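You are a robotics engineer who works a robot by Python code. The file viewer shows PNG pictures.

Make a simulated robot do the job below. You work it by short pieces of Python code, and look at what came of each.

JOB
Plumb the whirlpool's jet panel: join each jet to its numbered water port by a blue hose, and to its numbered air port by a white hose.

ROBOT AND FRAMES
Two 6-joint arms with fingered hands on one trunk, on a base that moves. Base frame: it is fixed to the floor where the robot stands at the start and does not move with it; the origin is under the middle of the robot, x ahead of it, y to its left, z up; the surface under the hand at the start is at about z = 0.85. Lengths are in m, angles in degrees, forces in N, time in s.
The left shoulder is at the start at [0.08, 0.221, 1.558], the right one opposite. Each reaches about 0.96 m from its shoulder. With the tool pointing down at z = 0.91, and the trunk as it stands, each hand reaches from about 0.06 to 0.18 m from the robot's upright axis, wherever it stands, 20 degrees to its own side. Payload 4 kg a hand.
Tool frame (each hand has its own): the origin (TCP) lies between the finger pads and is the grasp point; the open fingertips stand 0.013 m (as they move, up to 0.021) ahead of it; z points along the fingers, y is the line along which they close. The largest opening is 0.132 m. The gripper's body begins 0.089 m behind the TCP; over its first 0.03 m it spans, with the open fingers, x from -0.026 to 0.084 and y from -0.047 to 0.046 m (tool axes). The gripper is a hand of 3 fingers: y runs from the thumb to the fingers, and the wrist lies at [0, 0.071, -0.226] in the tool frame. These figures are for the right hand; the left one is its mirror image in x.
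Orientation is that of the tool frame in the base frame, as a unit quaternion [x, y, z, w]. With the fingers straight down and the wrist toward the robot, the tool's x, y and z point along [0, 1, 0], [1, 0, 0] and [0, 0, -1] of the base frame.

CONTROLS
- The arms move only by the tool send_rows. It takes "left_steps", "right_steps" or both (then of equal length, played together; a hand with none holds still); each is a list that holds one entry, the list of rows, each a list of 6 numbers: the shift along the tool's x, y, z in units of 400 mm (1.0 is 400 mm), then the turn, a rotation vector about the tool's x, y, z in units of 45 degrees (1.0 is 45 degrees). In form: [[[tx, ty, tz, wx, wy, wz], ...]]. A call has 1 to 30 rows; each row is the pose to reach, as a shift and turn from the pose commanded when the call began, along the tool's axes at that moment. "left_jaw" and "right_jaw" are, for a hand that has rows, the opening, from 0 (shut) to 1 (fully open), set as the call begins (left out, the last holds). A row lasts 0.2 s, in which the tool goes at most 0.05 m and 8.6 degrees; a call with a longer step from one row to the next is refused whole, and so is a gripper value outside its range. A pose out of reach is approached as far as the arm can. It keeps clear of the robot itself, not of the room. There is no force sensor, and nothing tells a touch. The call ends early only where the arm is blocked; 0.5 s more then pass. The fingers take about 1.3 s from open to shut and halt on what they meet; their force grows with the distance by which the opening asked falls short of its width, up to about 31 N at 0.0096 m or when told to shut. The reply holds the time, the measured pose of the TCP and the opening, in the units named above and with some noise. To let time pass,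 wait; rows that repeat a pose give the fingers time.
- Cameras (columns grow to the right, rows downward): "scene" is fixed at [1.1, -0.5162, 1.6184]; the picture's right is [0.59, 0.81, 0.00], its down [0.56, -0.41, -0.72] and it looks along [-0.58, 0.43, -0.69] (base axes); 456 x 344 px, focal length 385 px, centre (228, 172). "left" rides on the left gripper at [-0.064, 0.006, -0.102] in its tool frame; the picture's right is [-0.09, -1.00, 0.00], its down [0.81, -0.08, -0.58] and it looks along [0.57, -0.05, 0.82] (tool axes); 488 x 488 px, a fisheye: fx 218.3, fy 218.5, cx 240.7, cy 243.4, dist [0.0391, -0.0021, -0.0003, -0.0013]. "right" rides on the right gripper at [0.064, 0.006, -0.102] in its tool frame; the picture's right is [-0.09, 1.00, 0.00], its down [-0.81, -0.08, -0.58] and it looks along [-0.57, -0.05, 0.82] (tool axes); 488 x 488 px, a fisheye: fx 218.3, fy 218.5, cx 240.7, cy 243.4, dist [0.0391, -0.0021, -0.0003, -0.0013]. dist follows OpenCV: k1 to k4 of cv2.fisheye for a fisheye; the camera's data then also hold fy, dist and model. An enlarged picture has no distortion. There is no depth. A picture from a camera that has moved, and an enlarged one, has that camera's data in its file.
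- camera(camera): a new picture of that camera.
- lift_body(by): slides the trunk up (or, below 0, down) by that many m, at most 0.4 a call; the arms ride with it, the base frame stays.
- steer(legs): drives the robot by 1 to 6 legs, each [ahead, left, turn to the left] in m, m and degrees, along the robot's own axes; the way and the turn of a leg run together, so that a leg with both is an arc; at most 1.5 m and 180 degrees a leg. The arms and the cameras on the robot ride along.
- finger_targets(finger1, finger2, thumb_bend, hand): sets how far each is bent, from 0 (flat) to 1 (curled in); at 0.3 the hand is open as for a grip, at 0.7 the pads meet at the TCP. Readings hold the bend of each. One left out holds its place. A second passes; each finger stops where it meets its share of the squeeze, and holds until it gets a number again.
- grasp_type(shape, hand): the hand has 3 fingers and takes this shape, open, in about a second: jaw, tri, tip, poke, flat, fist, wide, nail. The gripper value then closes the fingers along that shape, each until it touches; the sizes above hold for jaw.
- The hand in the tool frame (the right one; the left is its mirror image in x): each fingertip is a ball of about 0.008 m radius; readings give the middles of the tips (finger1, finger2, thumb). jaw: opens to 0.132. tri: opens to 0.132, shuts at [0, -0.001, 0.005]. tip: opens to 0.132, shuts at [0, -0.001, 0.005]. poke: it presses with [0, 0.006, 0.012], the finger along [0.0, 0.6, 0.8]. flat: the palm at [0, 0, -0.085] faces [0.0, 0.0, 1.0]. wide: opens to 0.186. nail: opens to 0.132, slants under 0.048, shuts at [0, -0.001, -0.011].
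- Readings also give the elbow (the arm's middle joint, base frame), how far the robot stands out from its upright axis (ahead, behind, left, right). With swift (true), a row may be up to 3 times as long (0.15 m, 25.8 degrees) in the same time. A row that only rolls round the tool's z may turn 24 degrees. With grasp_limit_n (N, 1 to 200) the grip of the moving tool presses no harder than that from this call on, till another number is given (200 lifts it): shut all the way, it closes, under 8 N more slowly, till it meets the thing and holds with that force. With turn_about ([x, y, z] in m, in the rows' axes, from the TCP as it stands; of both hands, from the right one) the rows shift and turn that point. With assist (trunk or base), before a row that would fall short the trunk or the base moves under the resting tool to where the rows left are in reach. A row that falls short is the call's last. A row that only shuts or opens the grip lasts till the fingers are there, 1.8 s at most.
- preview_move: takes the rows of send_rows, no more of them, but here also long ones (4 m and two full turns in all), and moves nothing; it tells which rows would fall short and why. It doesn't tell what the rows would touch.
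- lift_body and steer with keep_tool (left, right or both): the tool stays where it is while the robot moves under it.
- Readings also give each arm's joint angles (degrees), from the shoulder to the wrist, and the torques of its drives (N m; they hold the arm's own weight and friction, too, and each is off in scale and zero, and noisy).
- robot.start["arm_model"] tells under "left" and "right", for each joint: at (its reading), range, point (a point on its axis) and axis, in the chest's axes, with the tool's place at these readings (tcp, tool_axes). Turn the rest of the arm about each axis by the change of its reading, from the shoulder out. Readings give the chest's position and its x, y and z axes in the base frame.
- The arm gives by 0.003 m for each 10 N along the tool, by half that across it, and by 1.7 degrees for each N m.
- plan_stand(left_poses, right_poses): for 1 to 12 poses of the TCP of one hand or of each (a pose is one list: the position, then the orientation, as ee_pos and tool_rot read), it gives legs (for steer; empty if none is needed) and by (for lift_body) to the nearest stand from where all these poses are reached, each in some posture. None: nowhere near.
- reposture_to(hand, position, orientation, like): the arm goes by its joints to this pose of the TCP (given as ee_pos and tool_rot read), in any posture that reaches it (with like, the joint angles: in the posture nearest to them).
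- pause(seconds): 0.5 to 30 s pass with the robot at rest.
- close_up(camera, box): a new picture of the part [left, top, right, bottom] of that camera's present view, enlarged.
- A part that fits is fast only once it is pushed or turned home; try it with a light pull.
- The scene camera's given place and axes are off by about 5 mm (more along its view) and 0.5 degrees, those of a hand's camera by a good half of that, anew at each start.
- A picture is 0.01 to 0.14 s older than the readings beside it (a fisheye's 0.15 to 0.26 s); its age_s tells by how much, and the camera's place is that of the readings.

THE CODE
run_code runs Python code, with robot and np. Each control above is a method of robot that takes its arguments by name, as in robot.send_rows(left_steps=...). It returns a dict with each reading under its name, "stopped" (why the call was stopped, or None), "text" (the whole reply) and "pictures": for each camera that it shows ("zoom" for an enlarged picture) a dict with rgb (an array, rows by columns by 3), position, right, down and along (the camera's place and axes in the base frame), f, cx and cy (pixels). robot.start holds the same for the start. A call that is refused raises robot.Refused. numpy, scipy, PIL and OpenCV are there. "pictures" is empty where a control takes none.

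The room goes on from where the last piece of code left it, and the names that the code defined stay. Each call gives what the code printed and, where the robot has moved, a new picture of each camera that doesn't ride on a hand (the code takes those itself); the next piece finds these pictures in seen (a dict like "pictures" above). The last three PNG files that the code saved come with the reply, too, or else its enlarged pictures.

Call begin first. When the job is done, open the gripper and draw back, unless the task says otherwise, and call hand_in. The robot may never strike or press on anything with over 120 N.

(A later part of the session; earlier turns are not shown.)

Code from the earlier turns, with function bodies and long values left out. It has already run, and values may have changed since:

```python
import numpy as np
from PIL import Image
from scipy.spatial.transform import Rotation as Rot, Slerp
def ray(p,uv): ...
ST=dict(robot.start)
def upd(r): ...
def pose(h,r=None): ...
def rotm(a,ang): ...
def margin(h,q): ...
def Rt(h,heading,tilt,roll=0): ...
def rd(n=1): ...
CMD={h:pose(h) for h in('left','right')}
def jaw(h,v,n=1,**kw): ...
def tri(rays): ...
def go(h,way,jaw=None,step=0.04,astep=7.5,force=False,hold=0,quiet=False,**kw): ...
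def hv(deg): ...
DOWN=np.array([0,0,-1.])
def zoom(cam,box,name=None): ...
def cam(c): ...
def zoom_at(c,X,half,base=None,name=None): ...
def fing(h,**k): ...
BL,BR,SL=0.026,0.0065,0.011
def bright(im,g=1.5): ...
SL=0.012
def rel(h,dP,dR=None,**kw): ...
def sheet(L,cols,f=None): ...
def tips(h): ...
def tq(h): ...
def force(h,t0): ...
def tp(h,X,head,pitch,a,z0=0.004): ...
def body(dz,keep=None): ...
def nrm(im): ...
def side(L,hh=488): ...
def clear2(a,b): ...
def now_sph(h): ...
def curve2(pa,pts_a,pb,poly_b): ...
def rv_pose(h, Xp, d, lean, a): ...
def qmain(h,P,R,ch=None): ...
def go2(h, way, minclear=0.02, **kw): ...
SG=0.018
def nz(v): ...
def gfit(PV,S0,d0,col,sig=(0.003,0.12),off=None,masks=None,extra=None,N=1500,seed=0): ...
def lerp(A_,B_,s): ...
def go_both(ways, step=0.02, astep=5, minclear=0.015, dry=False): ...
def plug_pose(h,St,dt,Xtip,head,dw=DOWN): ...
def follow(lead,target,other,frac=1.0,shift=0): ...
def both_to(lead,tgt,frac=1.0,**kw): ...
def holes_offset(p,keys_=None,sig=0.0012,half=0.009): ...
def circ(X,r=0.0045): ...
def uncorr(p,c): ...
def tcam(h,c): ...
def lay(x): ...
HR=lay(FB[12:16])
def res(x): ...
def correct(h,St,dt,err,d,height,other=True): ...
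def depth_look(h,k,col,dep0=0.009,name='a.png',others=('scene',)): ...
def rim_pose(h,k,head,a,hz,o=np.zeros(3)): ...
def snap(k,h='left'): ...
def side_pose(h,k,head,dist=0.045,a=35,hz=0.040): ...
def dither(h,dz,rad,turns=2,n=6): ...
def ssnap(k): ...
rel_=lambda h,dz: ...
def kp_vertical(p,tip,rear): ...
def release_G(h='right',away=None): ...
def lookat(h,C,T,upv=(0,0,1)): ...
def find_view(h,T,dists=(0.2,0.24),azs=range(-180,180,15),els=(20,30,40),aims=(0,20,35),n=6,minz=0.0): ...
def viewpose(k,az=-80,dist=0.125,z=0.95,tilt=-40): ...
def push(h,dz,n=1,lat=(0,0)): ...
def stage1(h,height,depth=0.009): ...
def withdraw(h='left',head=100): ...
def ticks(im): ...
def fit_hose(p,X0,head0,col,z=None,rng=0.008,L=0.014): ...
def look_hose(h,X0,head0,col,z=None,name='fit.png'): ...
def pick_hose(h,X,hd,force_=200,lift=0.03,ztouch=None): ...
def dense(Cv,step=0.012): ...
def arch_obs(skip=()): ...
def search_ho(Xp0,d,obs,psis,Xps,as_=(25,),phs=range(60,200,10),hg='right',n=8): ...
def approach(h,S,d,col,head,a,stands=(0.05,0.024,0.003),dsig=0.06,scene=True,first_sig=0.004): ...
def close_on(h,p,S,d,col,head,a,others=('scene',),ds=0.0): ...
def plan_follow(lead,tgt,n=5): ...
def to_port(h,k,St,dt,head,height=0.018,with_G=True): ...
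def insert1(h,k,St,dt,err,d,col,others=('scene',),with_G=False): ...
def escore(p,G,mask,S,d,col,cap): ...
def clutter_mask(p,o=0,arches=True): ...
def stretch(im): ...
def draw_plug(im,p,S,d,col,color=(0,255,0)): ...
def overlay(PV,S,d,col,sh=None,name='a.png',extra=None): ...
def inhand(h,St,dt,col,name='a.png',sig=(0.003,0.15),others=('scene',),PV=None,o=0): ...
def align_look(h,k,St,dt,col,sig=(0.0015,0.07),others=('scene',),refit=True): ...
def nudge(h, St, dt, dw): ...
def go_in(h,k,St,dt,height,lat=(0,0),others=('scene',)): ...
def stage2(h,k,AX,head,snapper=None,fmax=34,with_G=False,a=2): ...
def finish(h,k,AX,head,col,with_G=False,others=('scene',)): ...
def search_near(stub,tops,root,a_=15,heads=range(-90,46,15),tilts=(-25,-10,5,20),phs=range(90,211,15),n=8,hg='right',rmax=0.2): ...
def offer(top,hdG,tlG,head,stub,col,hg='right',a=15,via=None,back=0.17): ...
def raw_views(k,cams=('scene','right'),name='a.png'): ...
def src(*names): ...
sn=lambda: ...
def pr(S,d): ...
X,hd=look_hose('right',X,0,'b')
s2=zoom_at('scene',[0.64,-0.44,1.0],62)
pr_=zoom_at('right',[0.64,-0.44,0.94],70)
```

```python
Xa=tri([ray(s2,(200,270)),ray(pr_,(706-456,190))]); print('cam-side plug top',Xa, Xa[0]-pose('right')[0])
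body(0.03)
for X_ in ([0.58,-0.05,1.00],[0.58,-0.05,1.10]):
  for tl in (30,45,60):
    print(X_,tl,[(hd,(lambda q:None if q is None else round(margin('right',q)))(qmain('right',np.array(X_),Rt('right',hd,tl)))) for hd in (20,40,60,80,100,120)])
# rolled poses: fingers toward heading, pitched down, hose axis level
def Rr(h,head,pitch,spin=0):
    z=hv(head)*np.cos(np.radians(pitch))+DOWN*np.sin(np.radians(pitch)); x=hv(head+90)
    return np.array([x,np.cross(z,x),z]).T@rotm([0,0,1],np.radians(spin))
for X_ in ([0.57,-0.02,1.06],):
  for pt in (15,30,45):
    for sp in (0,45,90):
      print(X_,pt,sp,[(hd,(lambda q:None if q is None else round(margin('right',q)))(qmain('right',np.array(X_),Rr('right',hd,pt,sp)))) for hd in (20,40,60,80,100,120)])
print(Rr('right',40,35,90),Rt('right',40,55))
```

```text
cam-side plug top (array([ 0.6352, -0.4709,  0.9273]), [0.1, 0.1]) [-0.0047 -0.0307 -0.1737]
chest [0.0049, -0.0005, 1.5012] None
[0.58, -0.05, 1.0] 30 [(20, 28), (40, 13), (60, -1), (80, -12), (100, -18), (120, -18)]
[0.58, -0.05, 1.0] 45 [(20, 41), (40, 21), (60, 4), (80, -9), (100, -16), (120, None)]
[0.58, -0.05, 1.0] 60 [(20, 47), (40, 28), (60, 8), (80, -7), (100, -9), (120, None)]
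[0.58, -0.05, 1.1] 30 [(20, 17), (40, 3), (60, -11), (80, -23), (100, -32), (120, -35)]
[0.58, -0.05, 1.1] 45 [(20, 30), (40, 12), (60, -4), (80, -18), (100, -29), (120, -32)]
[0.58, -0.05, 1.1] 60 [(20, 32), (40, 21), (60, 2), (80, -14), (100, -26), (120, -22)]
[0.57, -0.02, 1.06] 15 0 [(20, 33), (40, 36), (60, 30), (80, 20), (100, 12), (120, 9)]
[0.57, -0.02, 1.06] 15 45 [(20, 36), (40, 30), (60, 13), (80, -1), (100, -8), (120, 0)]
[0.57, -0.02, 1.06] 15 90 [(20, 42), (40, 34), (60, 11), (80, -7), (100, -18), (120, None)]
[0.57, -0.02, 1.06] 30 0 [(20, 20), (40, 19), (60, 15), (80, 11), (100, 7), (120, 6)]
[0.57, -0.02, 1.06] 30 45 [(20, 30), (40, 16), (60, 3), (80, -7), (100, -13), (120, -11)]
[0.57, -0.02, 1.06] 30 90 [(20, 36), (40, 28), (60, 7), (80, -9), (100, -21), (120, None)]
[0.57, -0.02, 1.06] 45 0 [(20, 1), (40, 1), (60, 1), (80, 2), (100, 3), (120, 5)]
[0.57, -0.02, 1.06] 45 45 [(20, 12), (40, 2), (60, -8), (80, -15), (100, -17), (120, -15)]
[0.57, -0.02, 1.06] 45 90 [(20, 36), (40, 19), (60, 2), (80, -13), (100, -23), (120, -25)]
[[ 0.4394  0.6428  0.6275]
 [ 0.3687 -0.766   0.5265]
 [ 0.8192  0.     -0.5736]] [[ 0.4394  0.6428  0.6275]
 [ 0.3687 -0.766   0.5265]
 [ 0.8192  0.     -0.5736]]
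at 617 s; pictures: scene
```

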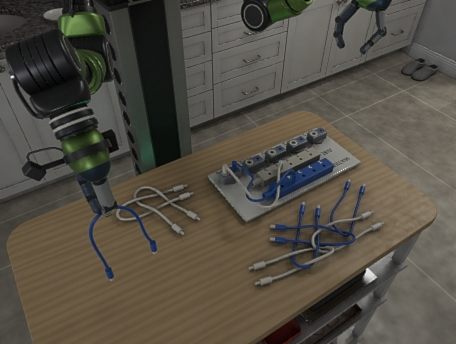

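```python
o_,d_=ray(s2,(362,172)); print('other plug top',o_+d_*(0.638-o_[0])/d_[0]-np.array([0.64,-0.44,1.101]))
go2('left',tp('left',[0.60,0.28,1.05],112,90,35),step=0.04)
go2('right',[(np.array([0.62,-0.36,1.20]),Rt('right',-60,15)),(np.array([0.60,-0.20,1.21]),Rt('right',-10,35)),(np.array([0.57,0.0,1.19]),Rt('right',38,50)),(np.array([0.57,0.04,1.15]),Rt('right',38,50))],step=0.025,astep=6)
upd(robot.pause(seconds=1.5))
s2=zoom_at('scene',[0.59,0.05,1.07],62); pl=zoom_at('left',[0.60,0.07,1.07],90)
Image.fromarray(side([ticks(bright(s2['rgb'],1.5)),ticks(bright(pl['rgb'],1.3))])).save('a.png')
```

```text
other plug top [-0.002   0.0687 -0.1628]
left at [0.5981 0.2808 1.0545] err mm [-1.  -1.3  1.2] ang 0.3 gap 0.0389 q [  21.   10.  104.   27.  -70. -165.]
right at [0.5684 0.042  1.1519] err mm [-1.6  2.   1.9] ang 0.3 gap 0.0003 q [-14.  10. 114.  56. -92.  66.]
at 627 s; pictures: scene, a.png
```

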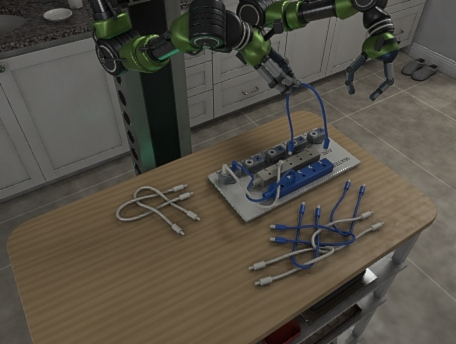

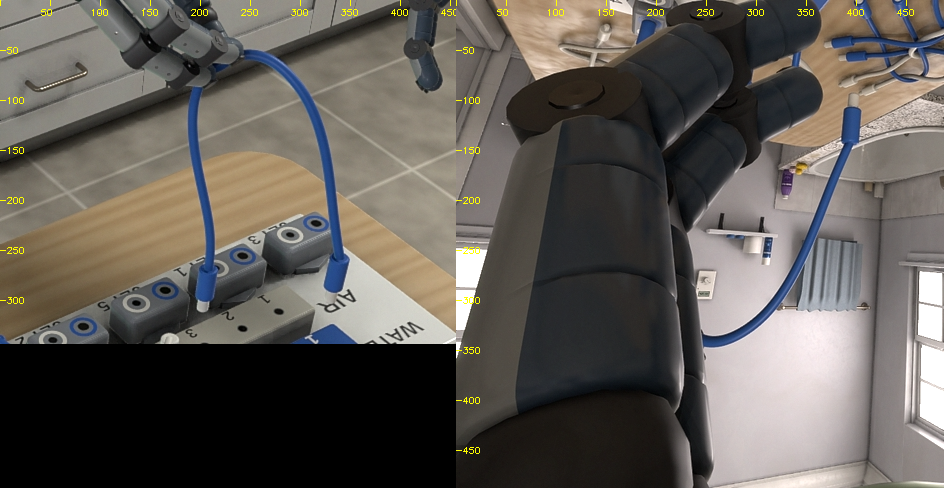

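```python
top=tri([ray(s2,(339,259)),ray(pl,(394,141))]); tip=tri([ray(s2,(332,294)),ray(pl,(398,94))]); print(top,tip)
d=nz(tip[0]-top[0]); S=tip[0]-SL*d
V=[zoom_at('left',S,41),zoom_at('scene',S,20)]
S,d,sh,q=gfit(V,S,d,'b',(0.004,0.12),off=[1e-5,0.0012]); overlay(V,S,d,'b',sh); print(S,d,q,S-pose('right')[0])
o_,d_=ray(s2,(208,268)); 
for z in (0.98,0.99,1.0): print(o_+d_*(z-o_[2])/d_[2]-pose('right')[0])
```

```text
(array([0.6585, 0.0938, 1.0222]), [0.3, 0.3]) (array([0.6566, 0.0981, 0.9882]), [0.5, 0.5])
[0.6589 0.0928 0.9976] [ 0.0014 -0.0012 -1.    ] [0.61 0.56] [ 0.0905  0.0509 -0.1543]
[ 0.012   0.0143 -0.1719]
[ 0.0202  0.0053 -0.1619]
[ 0.0284 -0.0038 -0.1519]
at 627 s; pictures: a.png
```

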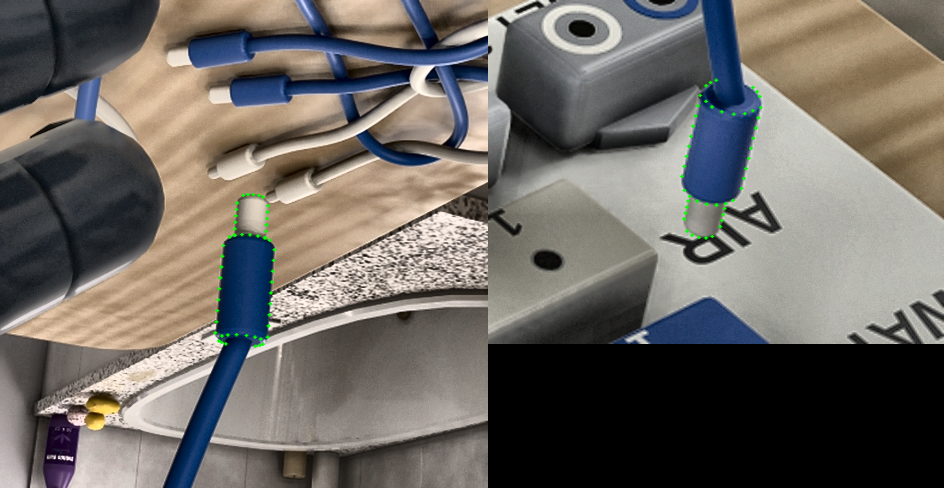

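```python
HD=114; A_=22
P,R=rv_pose('left',S-SG*d,d,hv(HD),A_)
go2('left',(P+0.09*hv(HD),R),step=0.03,jaw=0.25)
S,d,p=approach('left',S,d,'b',HD,A_,stands=(0.04,0.016,0.003),dsig=0.02)
print(clear2(now_sph('left'),now_sph('right')))
```

```text
left at [0.6247 0.1776 1.0181] err mm [-0.2 -0.2 -1.2] ang 0.2 gap 0.0318 q [   1.   11.  100.    1.  -66. -148.]
0.04 [0.6593 0.0926 0.9981] [ 0.01 -0.01 -1.  ] moved [ 0.3 -0.2  0.5] [0.59 0.56]
0.016 [0.6592 0.0928 0.997 ] [ 0. -0. -1.] moved [-0.1  0.2 -1.1] [0.65 0.56 0.6 ]
0.003 [0.6581 0.0928 0.997 ] [ 0.01 -0.   -1.  ] moved [-1.1  0.   0. ] [0.61 0.56 0.65]
in tool (array([0.0022, 0.0031, 0.005 ]), array([-0.3759, -0.0032,  0.9266]))
0.035245615844672964
at 635 s; pictures: scene, a.png
```

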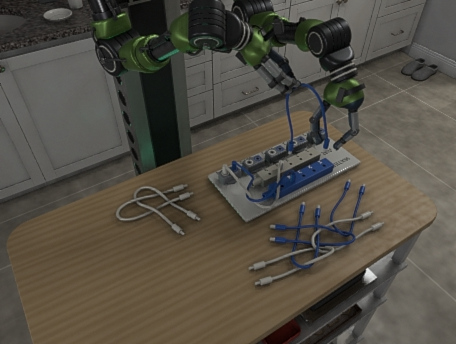

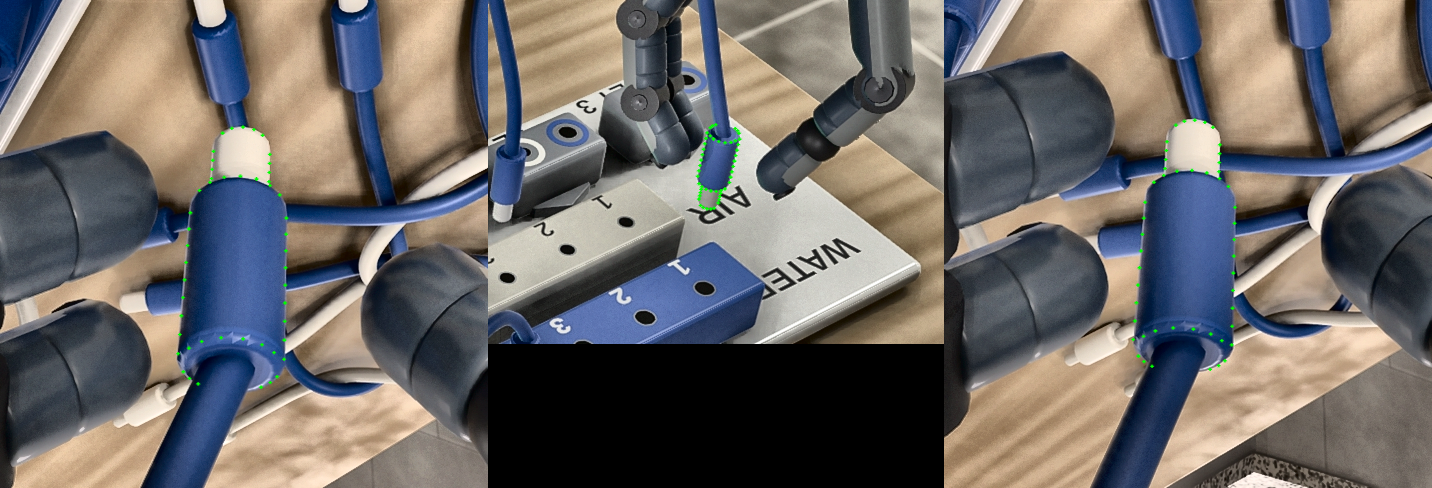

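```python
St,dt,PV=close_on('left',p,S,d,'b',HD,A_,ds=0.0)
```

```text
[[-0.0114, 0.0096, 0.006], [0.0114, 0.0081, 0.0056], [-0.0002, -0.0099, 0.0052]] 0.0021
in hand: shoulder [-3.1  1.4 20.5] dir [-0.179 -0.107  0.978] tip [-5.2  0.1 32.3] a 10 s 16.2 q [0.52 0.36] sh [array([-0.2,  0.2,  0.3])]
at 639 s; pictures: scene, a.png
```

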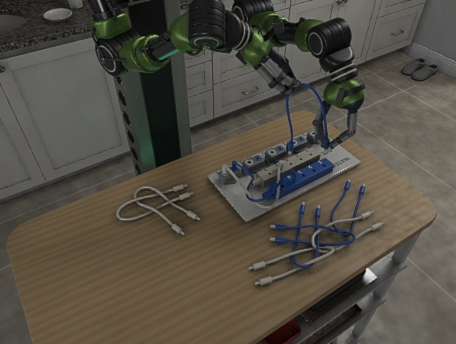

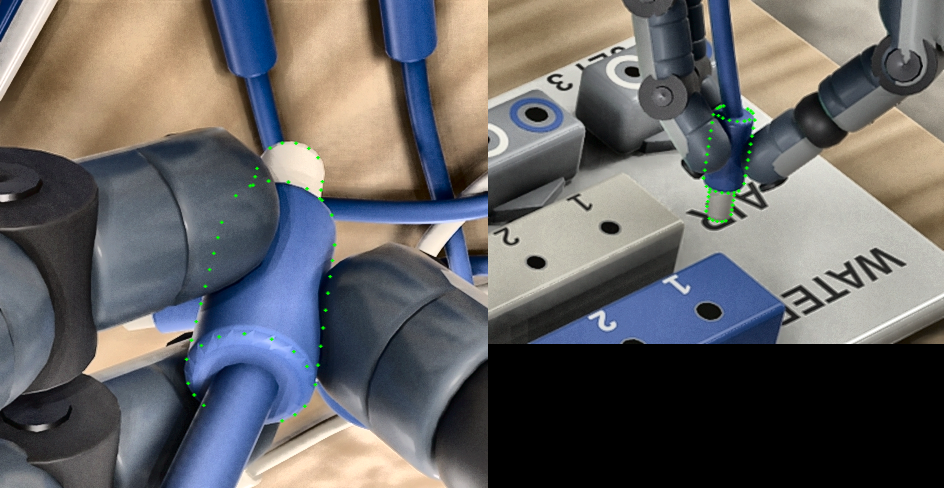

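```python
def to_port2(h,k,St,dt,head,height,dG=(0,0,0),RG=None,up=0.0,minclear=0.008):
    o='left' if h=='right' else 'right'
    P0,R0=CMD[h]; top0=P0+R0@(St-BL*dt)
    tgt=plug_pose(h,St,dt,HR[k]+[0,0,height],head); top1=tgt[0]+tgt[1]@(St-BL*dt)
    g=(CMD[o][0]+top1-top0+np.asarray(dG),CMD[o][1] if RG is None else RG); u=np.array([0,0,up])
    go_both(([{h:(tgt[0]+u,tgt[1]),o:(g[0]+u,g[1])}] if up else [])+[{h:tgt,o:g}],step=0.015,astep=4,minclear=minclear)
k='W5'
to_port2('left',k,St,dt,HD,0.072,dG=(-0.005,-0.005,0.005))
St,dt,PV=inhand('left',St,dt,'b',sig=(0.0015,0.07))
pl=zoom_at('left',HR[k]+[0,0,0.02],75); s2=zoom_at('scene',HR[k]+[-0.03,0,0.04],40)
Image.fromarray(side([ticks(bright(pl['rgb'],1.3)),ticks(bright(s2['rgb'],1.5))])).save('b.png')
```

```text
both: rows 8 clear 0.035 margin 12 {'left': [-22.0, 25.0, 80.0, -18.0, -74.0, -130.0], 'right': [1.0, 2.0, 120.0, 63.0, -103.0, 59.0]}
in hand: shoulder [-2.9  1.6 20.6] dir [-0.162 -0.112  0.98 ] tip [-4.9  0.2 32.4] a 9 s 16.2 q [0.44 0.32] sh [array([-0.9, -0.5,  0.5])]
at 642 s; pictures: scene, a.png, b.png
```

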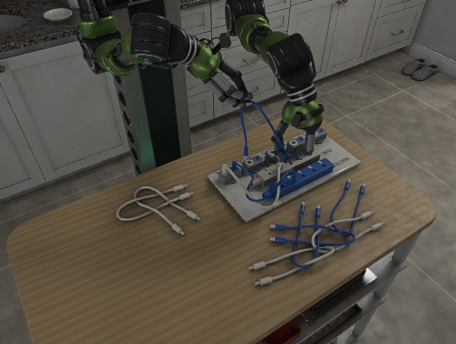

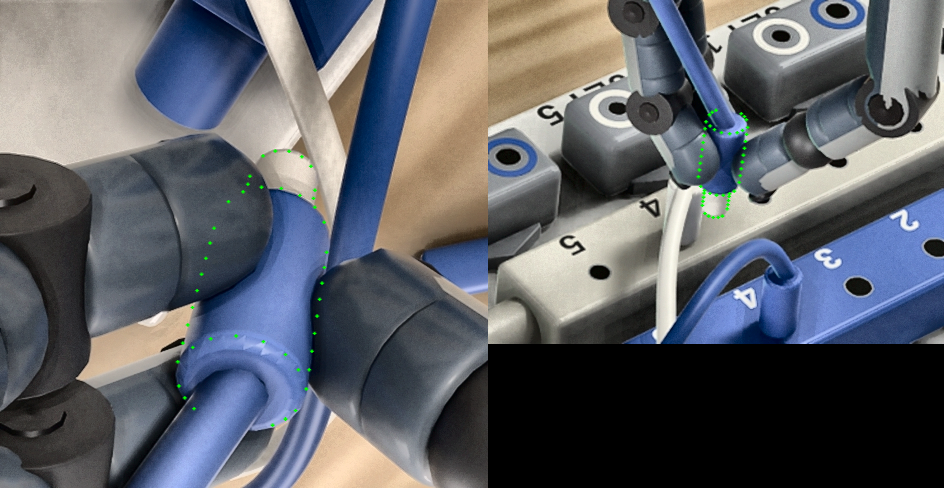

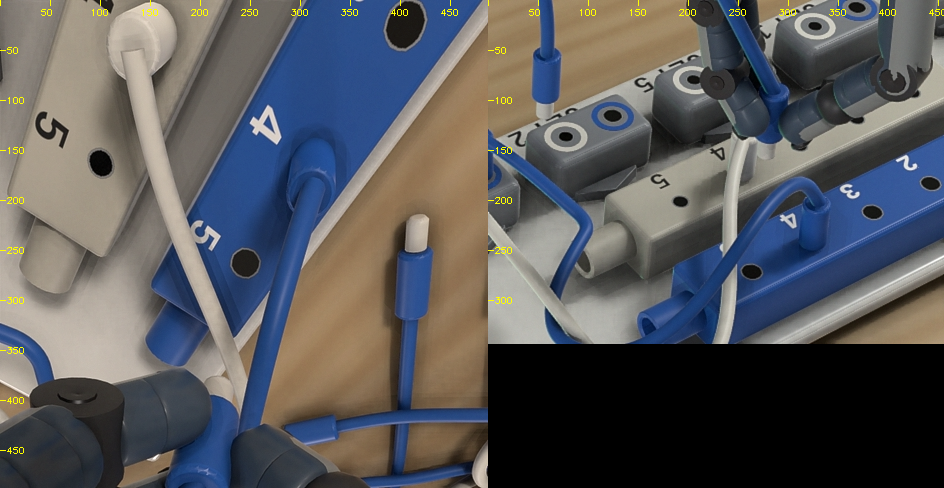

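```python
to_port2('left',k,St,dt,HD,0.016)
St,dt,err,d=align_look('left',k,St,dt,'b')
s2=zoom_at('scene',HR[k]+[-0.03,0,0.04],40); Image.fromarray(ticks(bright(s2['rgb'],1.5))).save('b.png')
```

```text
both: rows 4 clear 0.041 margin 13 {'left': [-23.0, 25.0, 71.0, -20.0, -67.0, -127.0], 'right': [1.0, -1.0, 114.0, 61.0, -98.0, 50.0]}
in hand: shoulder [-3.   2.4 20.1] dir [-0.15  -0.132  0.98 ] tip [-4.8  0.8 31.9] a 9 s 15.7 q [0.4  0.35] sh [array([-1.4, -1.3,  0.4])]
offset [1.7 1.5 0.8] ['W3', 'A5', 'W5'] own hole [1.7 1.4 0.8] | tip - hole mm [-0.6 -4.6 17.2] tilt [ 1.6 -0.4]
at 644 s; pictures: scene, a.png, b.png
```

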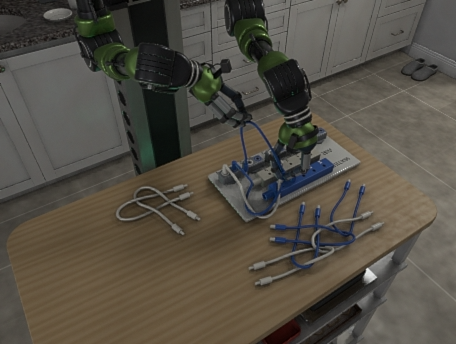

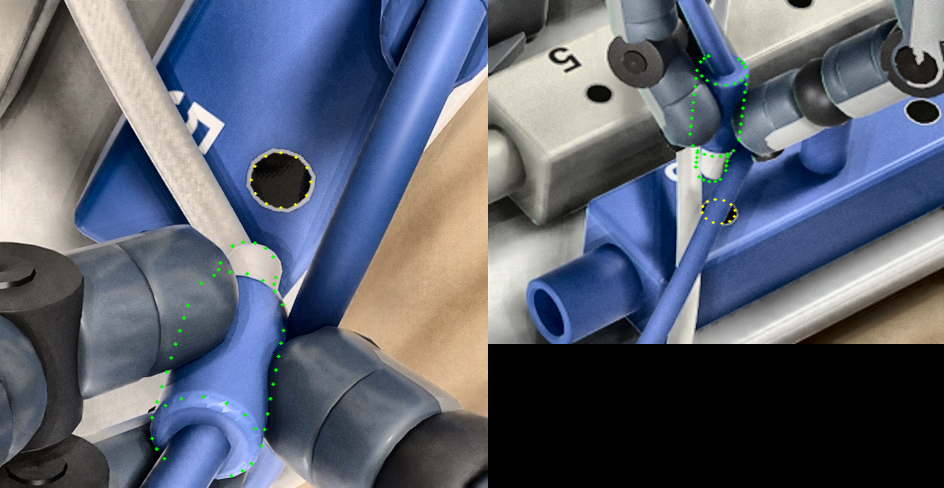

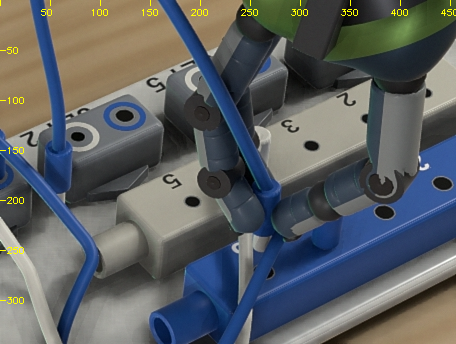

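```python
correct('left',St,dt,err,d,0.004,other=False)
St,dt,err,d=align_look('left',k,St,dt,'b')
Image.fromarray(side([stretch(bright(zoom_at(c,HR[k]+[0,0,0.008],41 if c!='scene' else 14)['rgb'],1.3)) for c in ('left','scene','right')])).save('b.png')
```

```text
in hand: shoulder [-2.9  2.5 19.7] dir [-0.142 -0.16   0.977] tip [-4.6  0.6 31.5] a 8 s 15.4 q [0.42 0.32] sh [array([-0.2,  0.9,  0.7])]
offset [ 0.7 -1.1  0.4] ['W3', 'A5'] own hole None | tip - hole mm [ 1.  -1.7  5.7] tilt [ 1.6 -0. ]
at 647 s; pictures: scene, a.png, b.png
```

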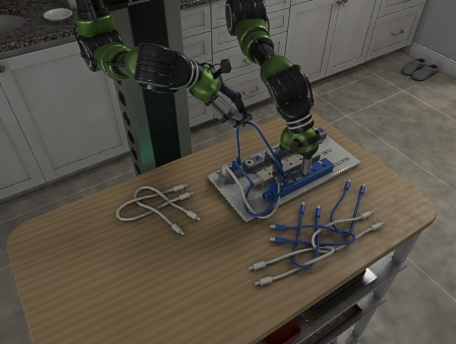

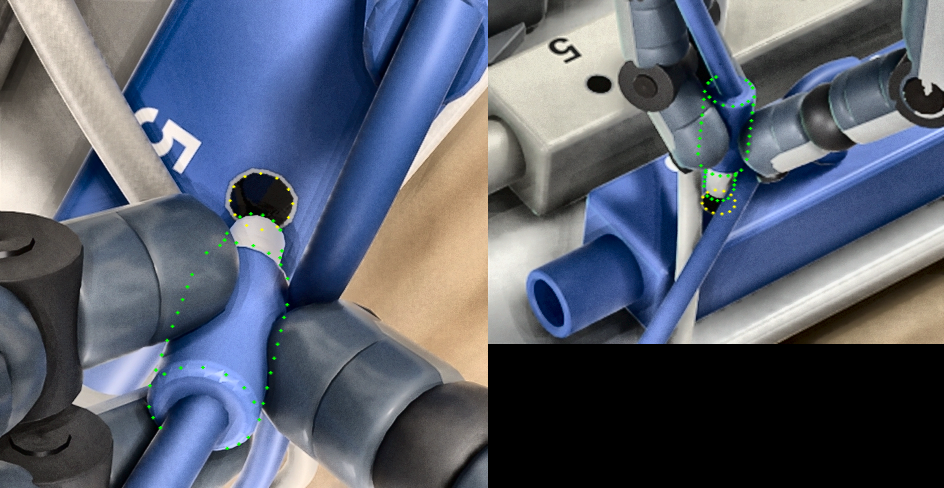

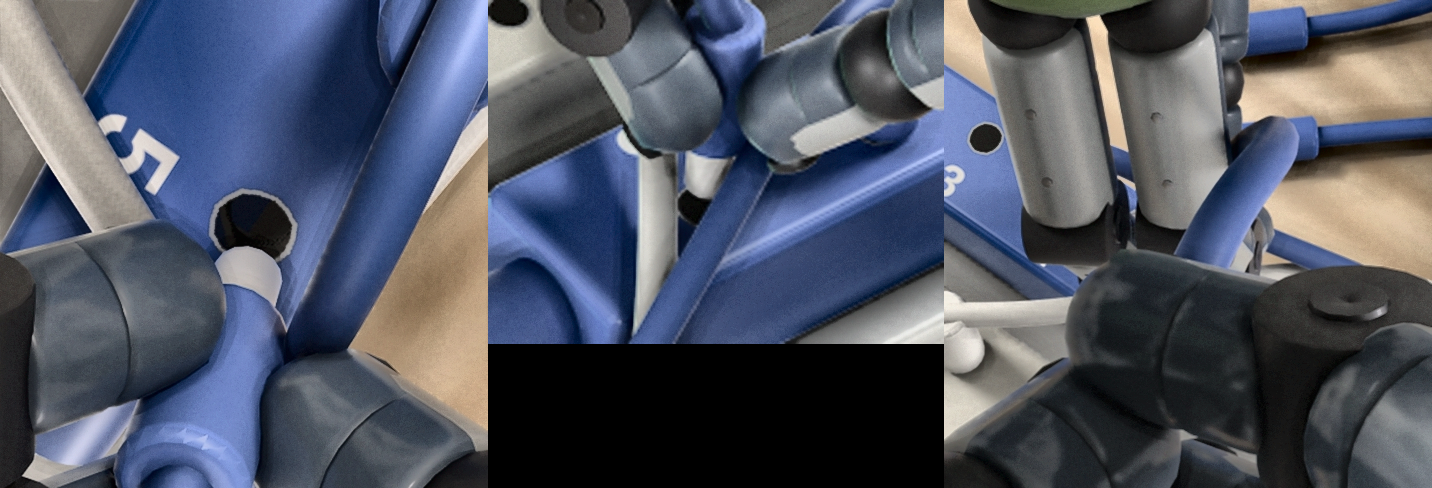

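```python
AX=go_in('left',k,St,dt,0.0055,lat=(-0.0006,0.0013))
```

```text
stage1 (cmd, meas, F) [(1.5, 3.4, 2.0), (4.0, 4.2, 3.8), (6.5, 7.0, 4.8), (9.0, 7.5, 6.1)]
axis offset [-0.2  5.8 -1.7]
at 651 s; pictures: scene, b.png
```

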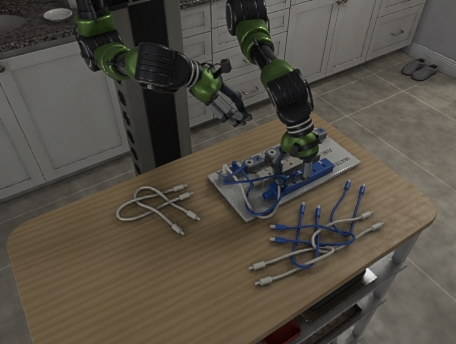

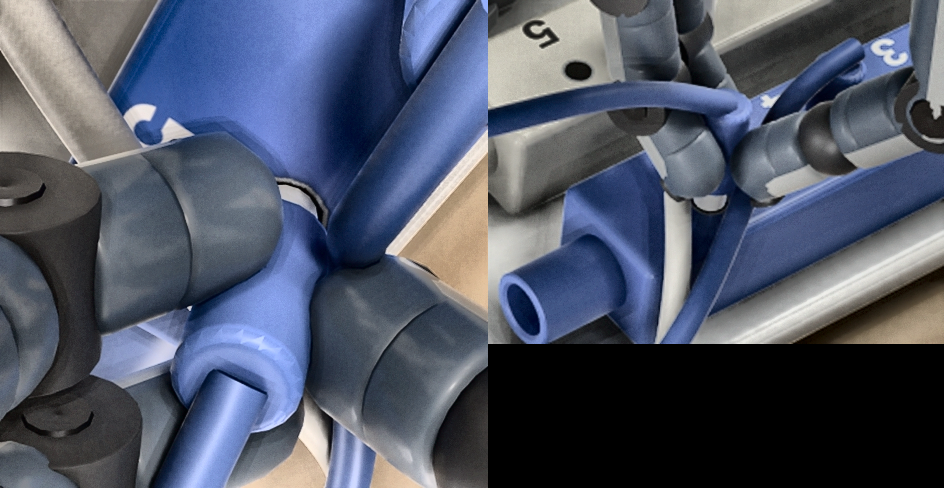

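```python
rd(); P,R=pose('left'); print('meas-cmd',(P-CMD['left'][0])*1000, 'tip meas',(P+R@(St+SL*dt)-HR[k])*1000, np.degrees(Rot.from_matrix(R@CMD['left'][1].T).as_rotvec()))
print(ST['right_fingertips'],ST['right_finger_gap'])
s2=zoom_at('scene',HR[k]+[-0.06,-0.04,0.02],48); Image.fromarray(side([ticks(bright(s2['rgb'],1.5)),ticks(bright(cam('right')['rgb'],1.2))])).save('b.png')
```

```text
meas-cmd [-0.9011 -5.0542  4.9611] tip meas [-1.0418  0.6007 -5.7643] [-0.2426 -0.0897 -0.323 ]
[[0.0123, 0.0022, 0.0042], [-0.0123, 0.0031, 0.0046], [0.0, -0.0036, 0.0033]] 0.0003
at 654 s; pictures: scene, b.png
```

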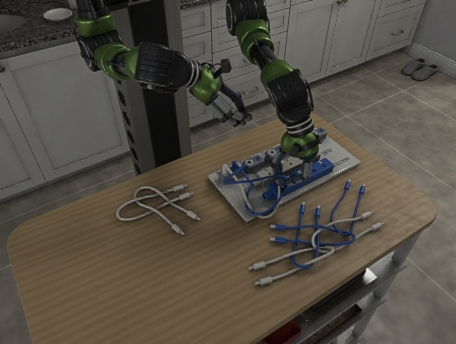

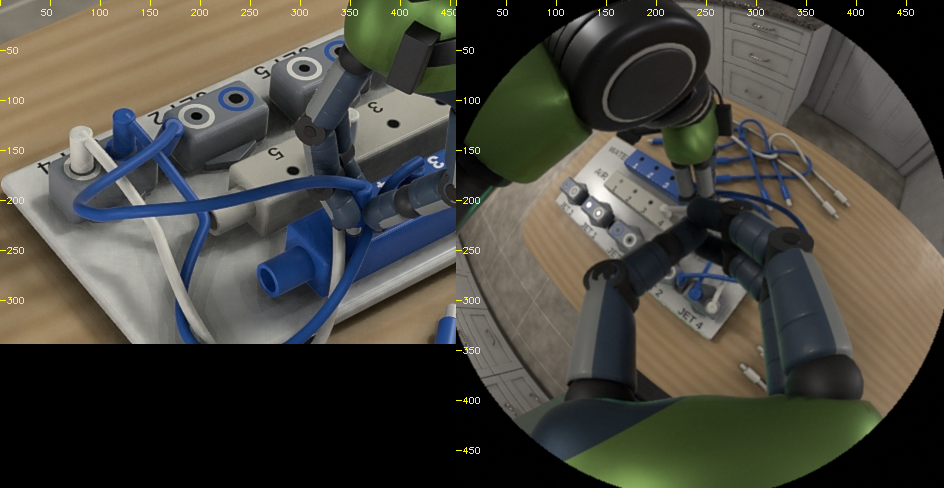

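```python
def mpose(h,n=2):
    L=[]
    for i in range(n): rd(); L.append(pose(h))
    return np.mean([l[0] for l in L],0),Rot.from_matrix([l[1] for l in L]).mean().as_matrix()
def servo(h,P,n=3,tol=0.0006,axes=(1,1,1)):
    for i in range(n):
        e=(P-pose(h)[0])*np.array(axes)
        if np.linalg.norm(e)<tol: break
        push(h,-e[2],1,(e[0],e[1]))
    return (pose(h)[0]-P)*1000
def stage2m(h,k,AXm,head,snapper=None,fmax=34,a=2,hz0=0.0425):
    push(h,-0.003); jaw(h,0.016/0.132)
    P,R=CMD[h]; go(h,(P+[0,0,0.012],R),quiet=True,step=0.008)
    lag=(P+[0,0,0.012]-pose(h)[0])*[1,1,0]
    o=(AXm-HR[k])*[1,1,0]; P,R=rim_pose(h,k,head,a,hz0,o)
    go(h,(P+lag*0.7,R),quiet=True,step=0.008,astep=4); print('servo',np.round(servo(h,P),1))
    fing(h,finger1=0.705,finger2=0.705,thumb_bend=0.72); print('tips y',np.array(ST[h+'_fingertips'])[:,1])
    L=[snapper()] if snapper else []
    z0=pose(h)[0][2]; hz0+=z0-P[2]; t0=tq(h); log=[]; push(h,0.006,2); c=0.006
    while True:
        push(h,0.0025); c+=0.0025
        F=float(force(h,t0)[2]); hz=hz0-(z0-pose(h)[0][2]); log.append((round(c*1000,1),round(hz*1000,1),round(F,1)))
        if hz<0.0315 and F>20 or F>fmax or c>0.031 or hz<0.027: break
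    print('stage2 (cmd, tips above face, F)',[tuple(map(float,l)) for l in log],'xy',np.round((pose(h)[0]-P)[:2]*1000,1))
    if snapper: L.append(snapper())
    push(h,-(c-0.002),4); fing(h,finger1=0.60,finger2=0.60,thumb_bend=0.60)
    return L
def snapf(k,cams): return lambda:side([stretch(bright(zoom_at(c,HR[k]+[0,0,0.016],44 if c!='scene' else 20)['rgb'],1.3)) for c in cams],488)
P,R=mpose('left'); AXm=P+R@(St+0.004*dt); print((AXm-HR[k])*1000)
P,R=CMD['right']; go2('right',(P+[-0.02,-0.06,0.03],R),jaw=0.3,quiet=True)
AXm=HR[k]+[0.0,0.0004,0]
sn=snapf(k,('left','scene'))
L=stage2m('left',k,AXm,HD,sn); Image.fromarray(sheet(L+[sn()],2,0.8)).save('b.png')
```

```text
[-1.2436  0.4734  2.1831]
servo [ 0.2  0.4 -0.4]
tips y [ 0.0087  0.0091 -0.0064]
stage2 (cmd, tips above face, F) [(8.5, 39.0, 7.6), (11.0, 37.2, 11.0), (13.5, 36.2, 13.0), (16.0, 32.0, 12.3), (18.5, 30.3, 13.4), (21.0, 29.9, 16.7), (23.5, 28.0, 20.3)] xy [ 0.1 -2.2]
at 674 s; pictures: scene, b.png
```

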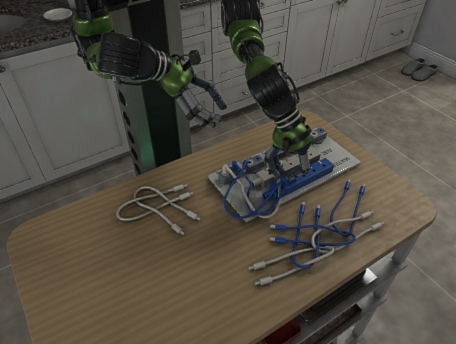

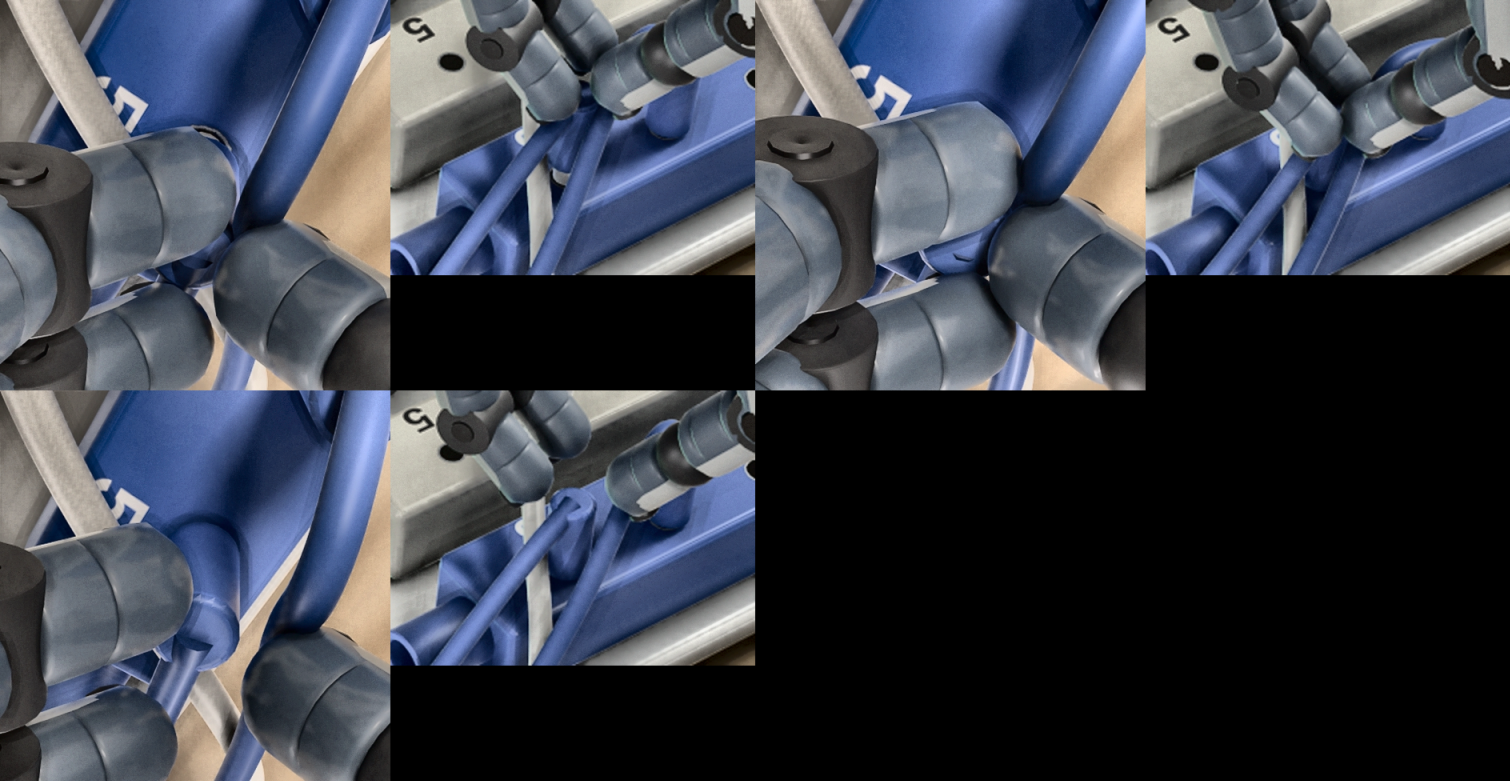

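```python
P,R=CMD['left']; go2('left',[(P+[0,0,0.035],R),(P+0.03*hv(HD)+[0,0,0.06],R)],step=0.015,minclear=0.0,quiet=True); rd()
S,d,PV=depth_look('left',k,'b',dep0=0.012)
go2('left',(np.array([0.53,0.03,1.04]),Rt('left',100,-20)),step=0.03,jaw=0.6)
go2('right',(np.array([0.52,-0.20,1.04]),Rt('right',-60,-25)),step=0.03,jaw=0.6)
upd(robot.pause(seconds=0.5))
pl=zoom_at('left',[0.56,-0.06,0.92],80); pr_=zoom_at('right',[0.56,-0.06,0.92],90); s2=zoom_at('scene',[0.57,-0.06,0.91],48)
Image.fromarray(side([ticks(bright(x['rgb'],1.4)) for x in(pl,pr_,s2)])).save('b.png')
```

```text
W5 shoulder above face -0.1 mm tilt [ 1.8 -0.6] [0.46 0.23] ['W2', 'A3', 'W3', 'A5']
left at [0.5283 0.0276 1.0424] err mm [-1.7 -2.4  2.4] ang 0.1 gap 0.0788 q [ -19.    4.  113.   -5.  -74. -144.]
right at [ 0.5191 -0.1995  1.041 ] err mm [-0.9  0.5  1. ] ang 0.4 gap 0.0791 q [ 13.  11. 104.  43. -93. 157.]
at 685 s; pictures: scene, a.png, b.png
```

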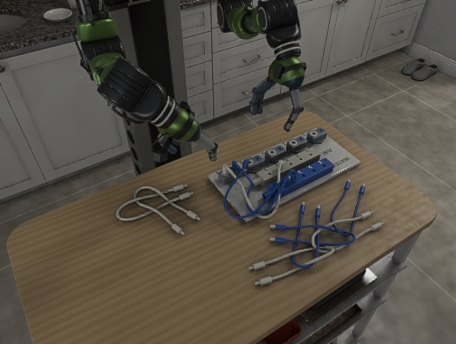

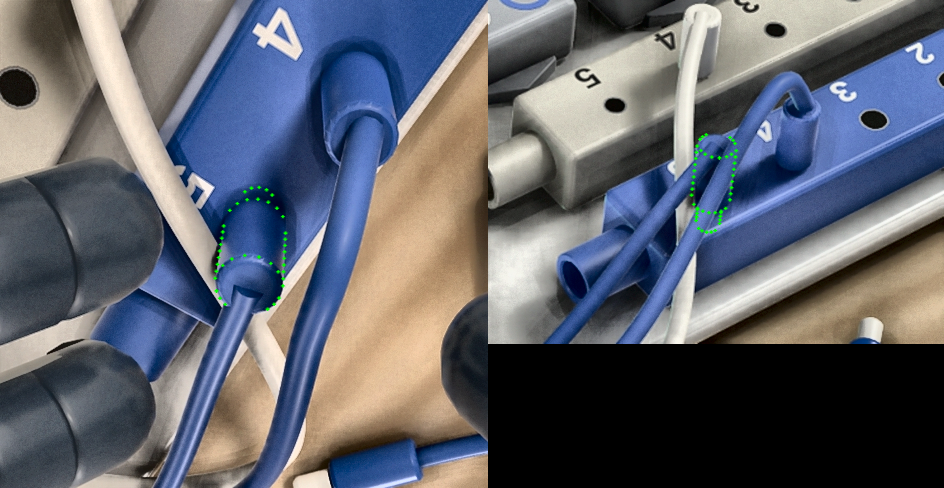

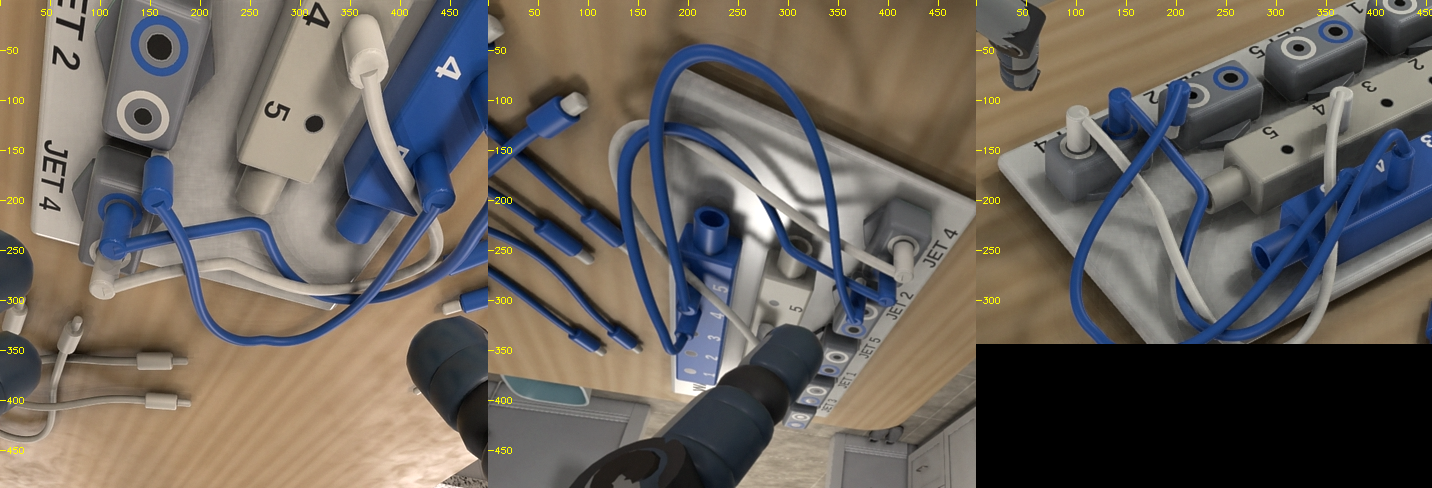

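```python
top=tri([ray(pl,(158,200)),ray(pr_,(366,329)),ray(s2,(204,88))]); print(top)
sh_=tri([ray(pl,(160,165)),ray(s2,(201,119))]); print(sh_)
V=[zoom_at('left',top[0]-[0,0,0.015],41),zoom_at('scene',top[0]-[0,0,0.015],20),zoom_at('right',top[0]-[0,0,0.015],41)]
d=nz(sh_[0]-top[0]); S,d,sh,q=gfit(V,top[0]+BL*d,d,'b',(0.003,0.12),off=[1e-5,0.0012,0.0015]); overlay(V,S,d,'b',sh); print(S,d,q)
cv=curve2(pl,[(158,203),(178,235),(192,280),(205,315),(225,337),(260,343),(300,335),(345,312),(385,270),(420,228)],pr_,[(366,329),(355,280),(348,220),(338,160),(315,108),(275,70),(235,52),(200,55),(175,85),(168,140),(172,200),(185,260),(200,310)])
print(cv,np.cumsum(np.linalg.norm(np.diff(cv,axis=0),axis=1)))
```

```text
(array([ 0.5154, -0.0334,  0.9217]), [2.3, 4.7, 3.7])
(array([ 0.516 , -0.0359,  0.8941]), [0.7, 0.7])
[ 0.5162 -0.0371  0.8937] [-0.0378 -0.0934 -0.9949] [0.51 0.55 0.34]
[[ 0.518  -0.0388  0.915 ]
 [ 0.5314 -0.0654  0.9009]
 [ 0.5466 -0.1044  0.889 ]
 [ 0.5618 -0.136   0.8837]
 [ 0.5793 -0.1541  0.8824]
 [ 0.6041 -0.1585  0.878 ]
 [ 0.6273 -0.1461  0.8754]
 [ 0.639  -0.1068  0.8863]
 [ 0.6307 -0.0508  0.9093]
 [ 0.6214 -0.0125  0.9248]] [0.033  0.0765 0.1119 0.1371 0.1628 0.1891 0.2316 0.2927 0.3351]
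at 685 s; pictures: a.png
```

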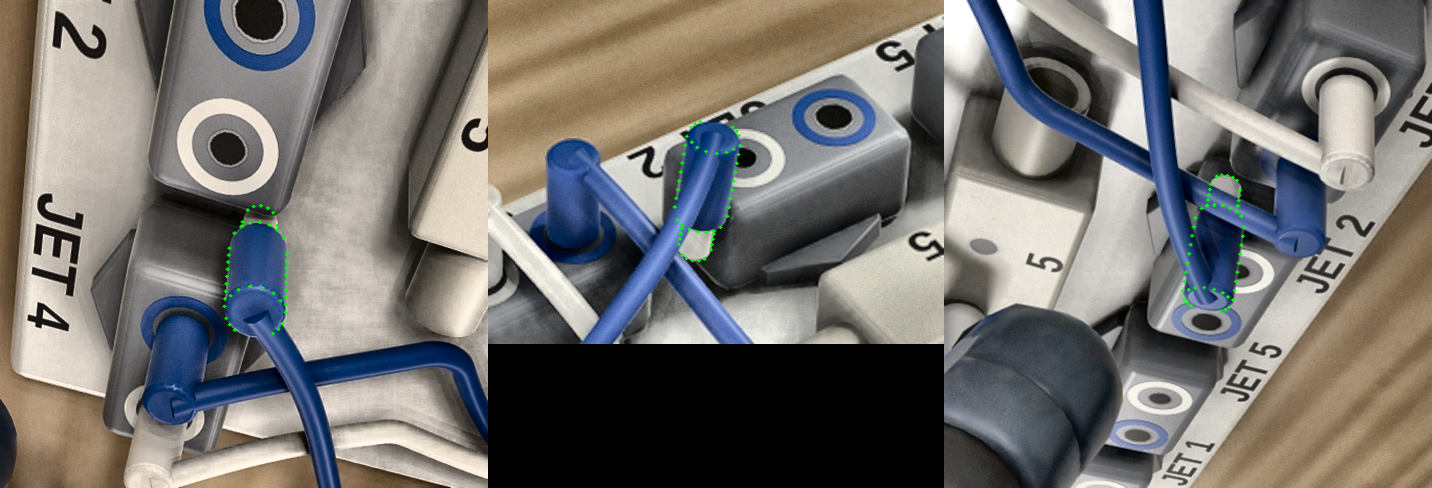

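```python
HD=82; A_=18
go2('right',(np.array([0.52,-0.24,1.06]),Rt('right',-60,-25)),step=0.03,quiet=True)
P,R=rv_pose('left',S-SG*d,d,hv(HD),A_)
go2('left',[(P+0.05*hv(HD)+[0,0,0.05],R)],step=0.02,jaw=0.25)
S,d,p=approach('left',S,d,'b',HD,A_,stands=(0.03,0.014,0.003),dsig=0.05,first_sig=0.003)
print(tips('left'))
```

```text
left at [0.524  0.0132 0.9666] err mm [-3.6 -2.   1.4] ang 0.3 gap 0.0373 q [ -16.    4.  100.   15.  -62. -166.]
0.03 [ 0.5158 -0.039   0.8951] [-0.04 -0.09 -1.  ] moved [-0.3 -1.9  1.4] [0.49 0.58]
0.014 [ 0.5149 -0.0389  0.8943] [-0.03 -0.11 -0.99] moved [-0.9  0.1 -0.9] [0.47 0.57 0.49]
0.003 [ 0.5159 -0.0388  0.8939] [-0.04 -0.11 -0.99] moved [ 1.   0.1 -0.3] [0.48 0.57 0.47]
in tool (array([0.0035, 0.0033, 0.0056]), array([-0.3027,  0.0047,  0.9531]))
[[ 0.4983 -0.0208  0.9059]
 [ 0.4962 -0.0426  0.9153]
 [ 0.5393 -0.0374  0.9104]]
at 692 s; pictures: scene, a.png
```

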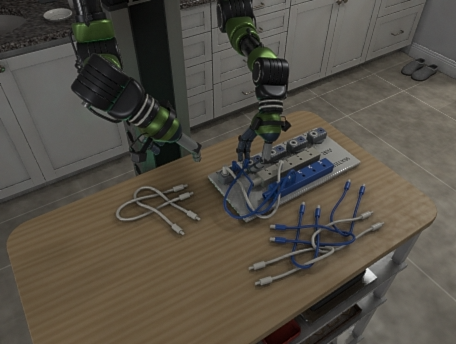

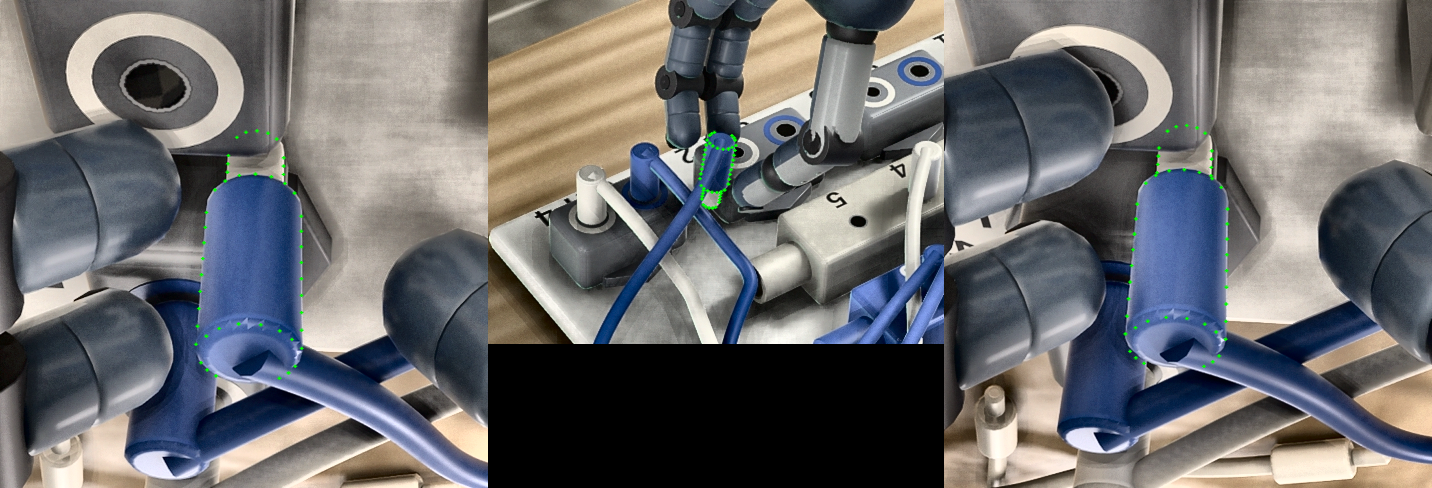

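```python
St,dt,PV=close_on('left',p,S,d,'b',HD,A_,ds=0.0)
rel('left',[0,-0.002,0.02],step=0.008); rel('left',[0,0.0,0.035],step=0.012)
St,dt,PV=inhand('left',St,dt,'b',name='b.png',others=('scene','right'))
```

```text
[[-0.0119, 0.0112, 0.0045], [0.0112, 0.005, 0.0061], [-0.0006, -0.0115, 0.0036]] 0.0011
in hand: shoulder [-4.7  1.1 19.2] dir [-0.239 -0.096  0.966] tip [-7.6 -0.1 30.8] a 14 s 15.0 q [0.45 0.4 ] sh [array([-0.7, -0.6,  0.2])]
in hand: shoulder [-4.5  1.4 19.6] dir [-0.212 -0.083  0.974] tip [-7.1  0.4 31.3] a 12 s 15.3 q [0.49 0.41 0.41] sh [array([ 0.4,  0.1, -0.3]), array([-0.8,  0.2,  0.9])]
at 699 s; pictures: scene, a.png, b.png
```

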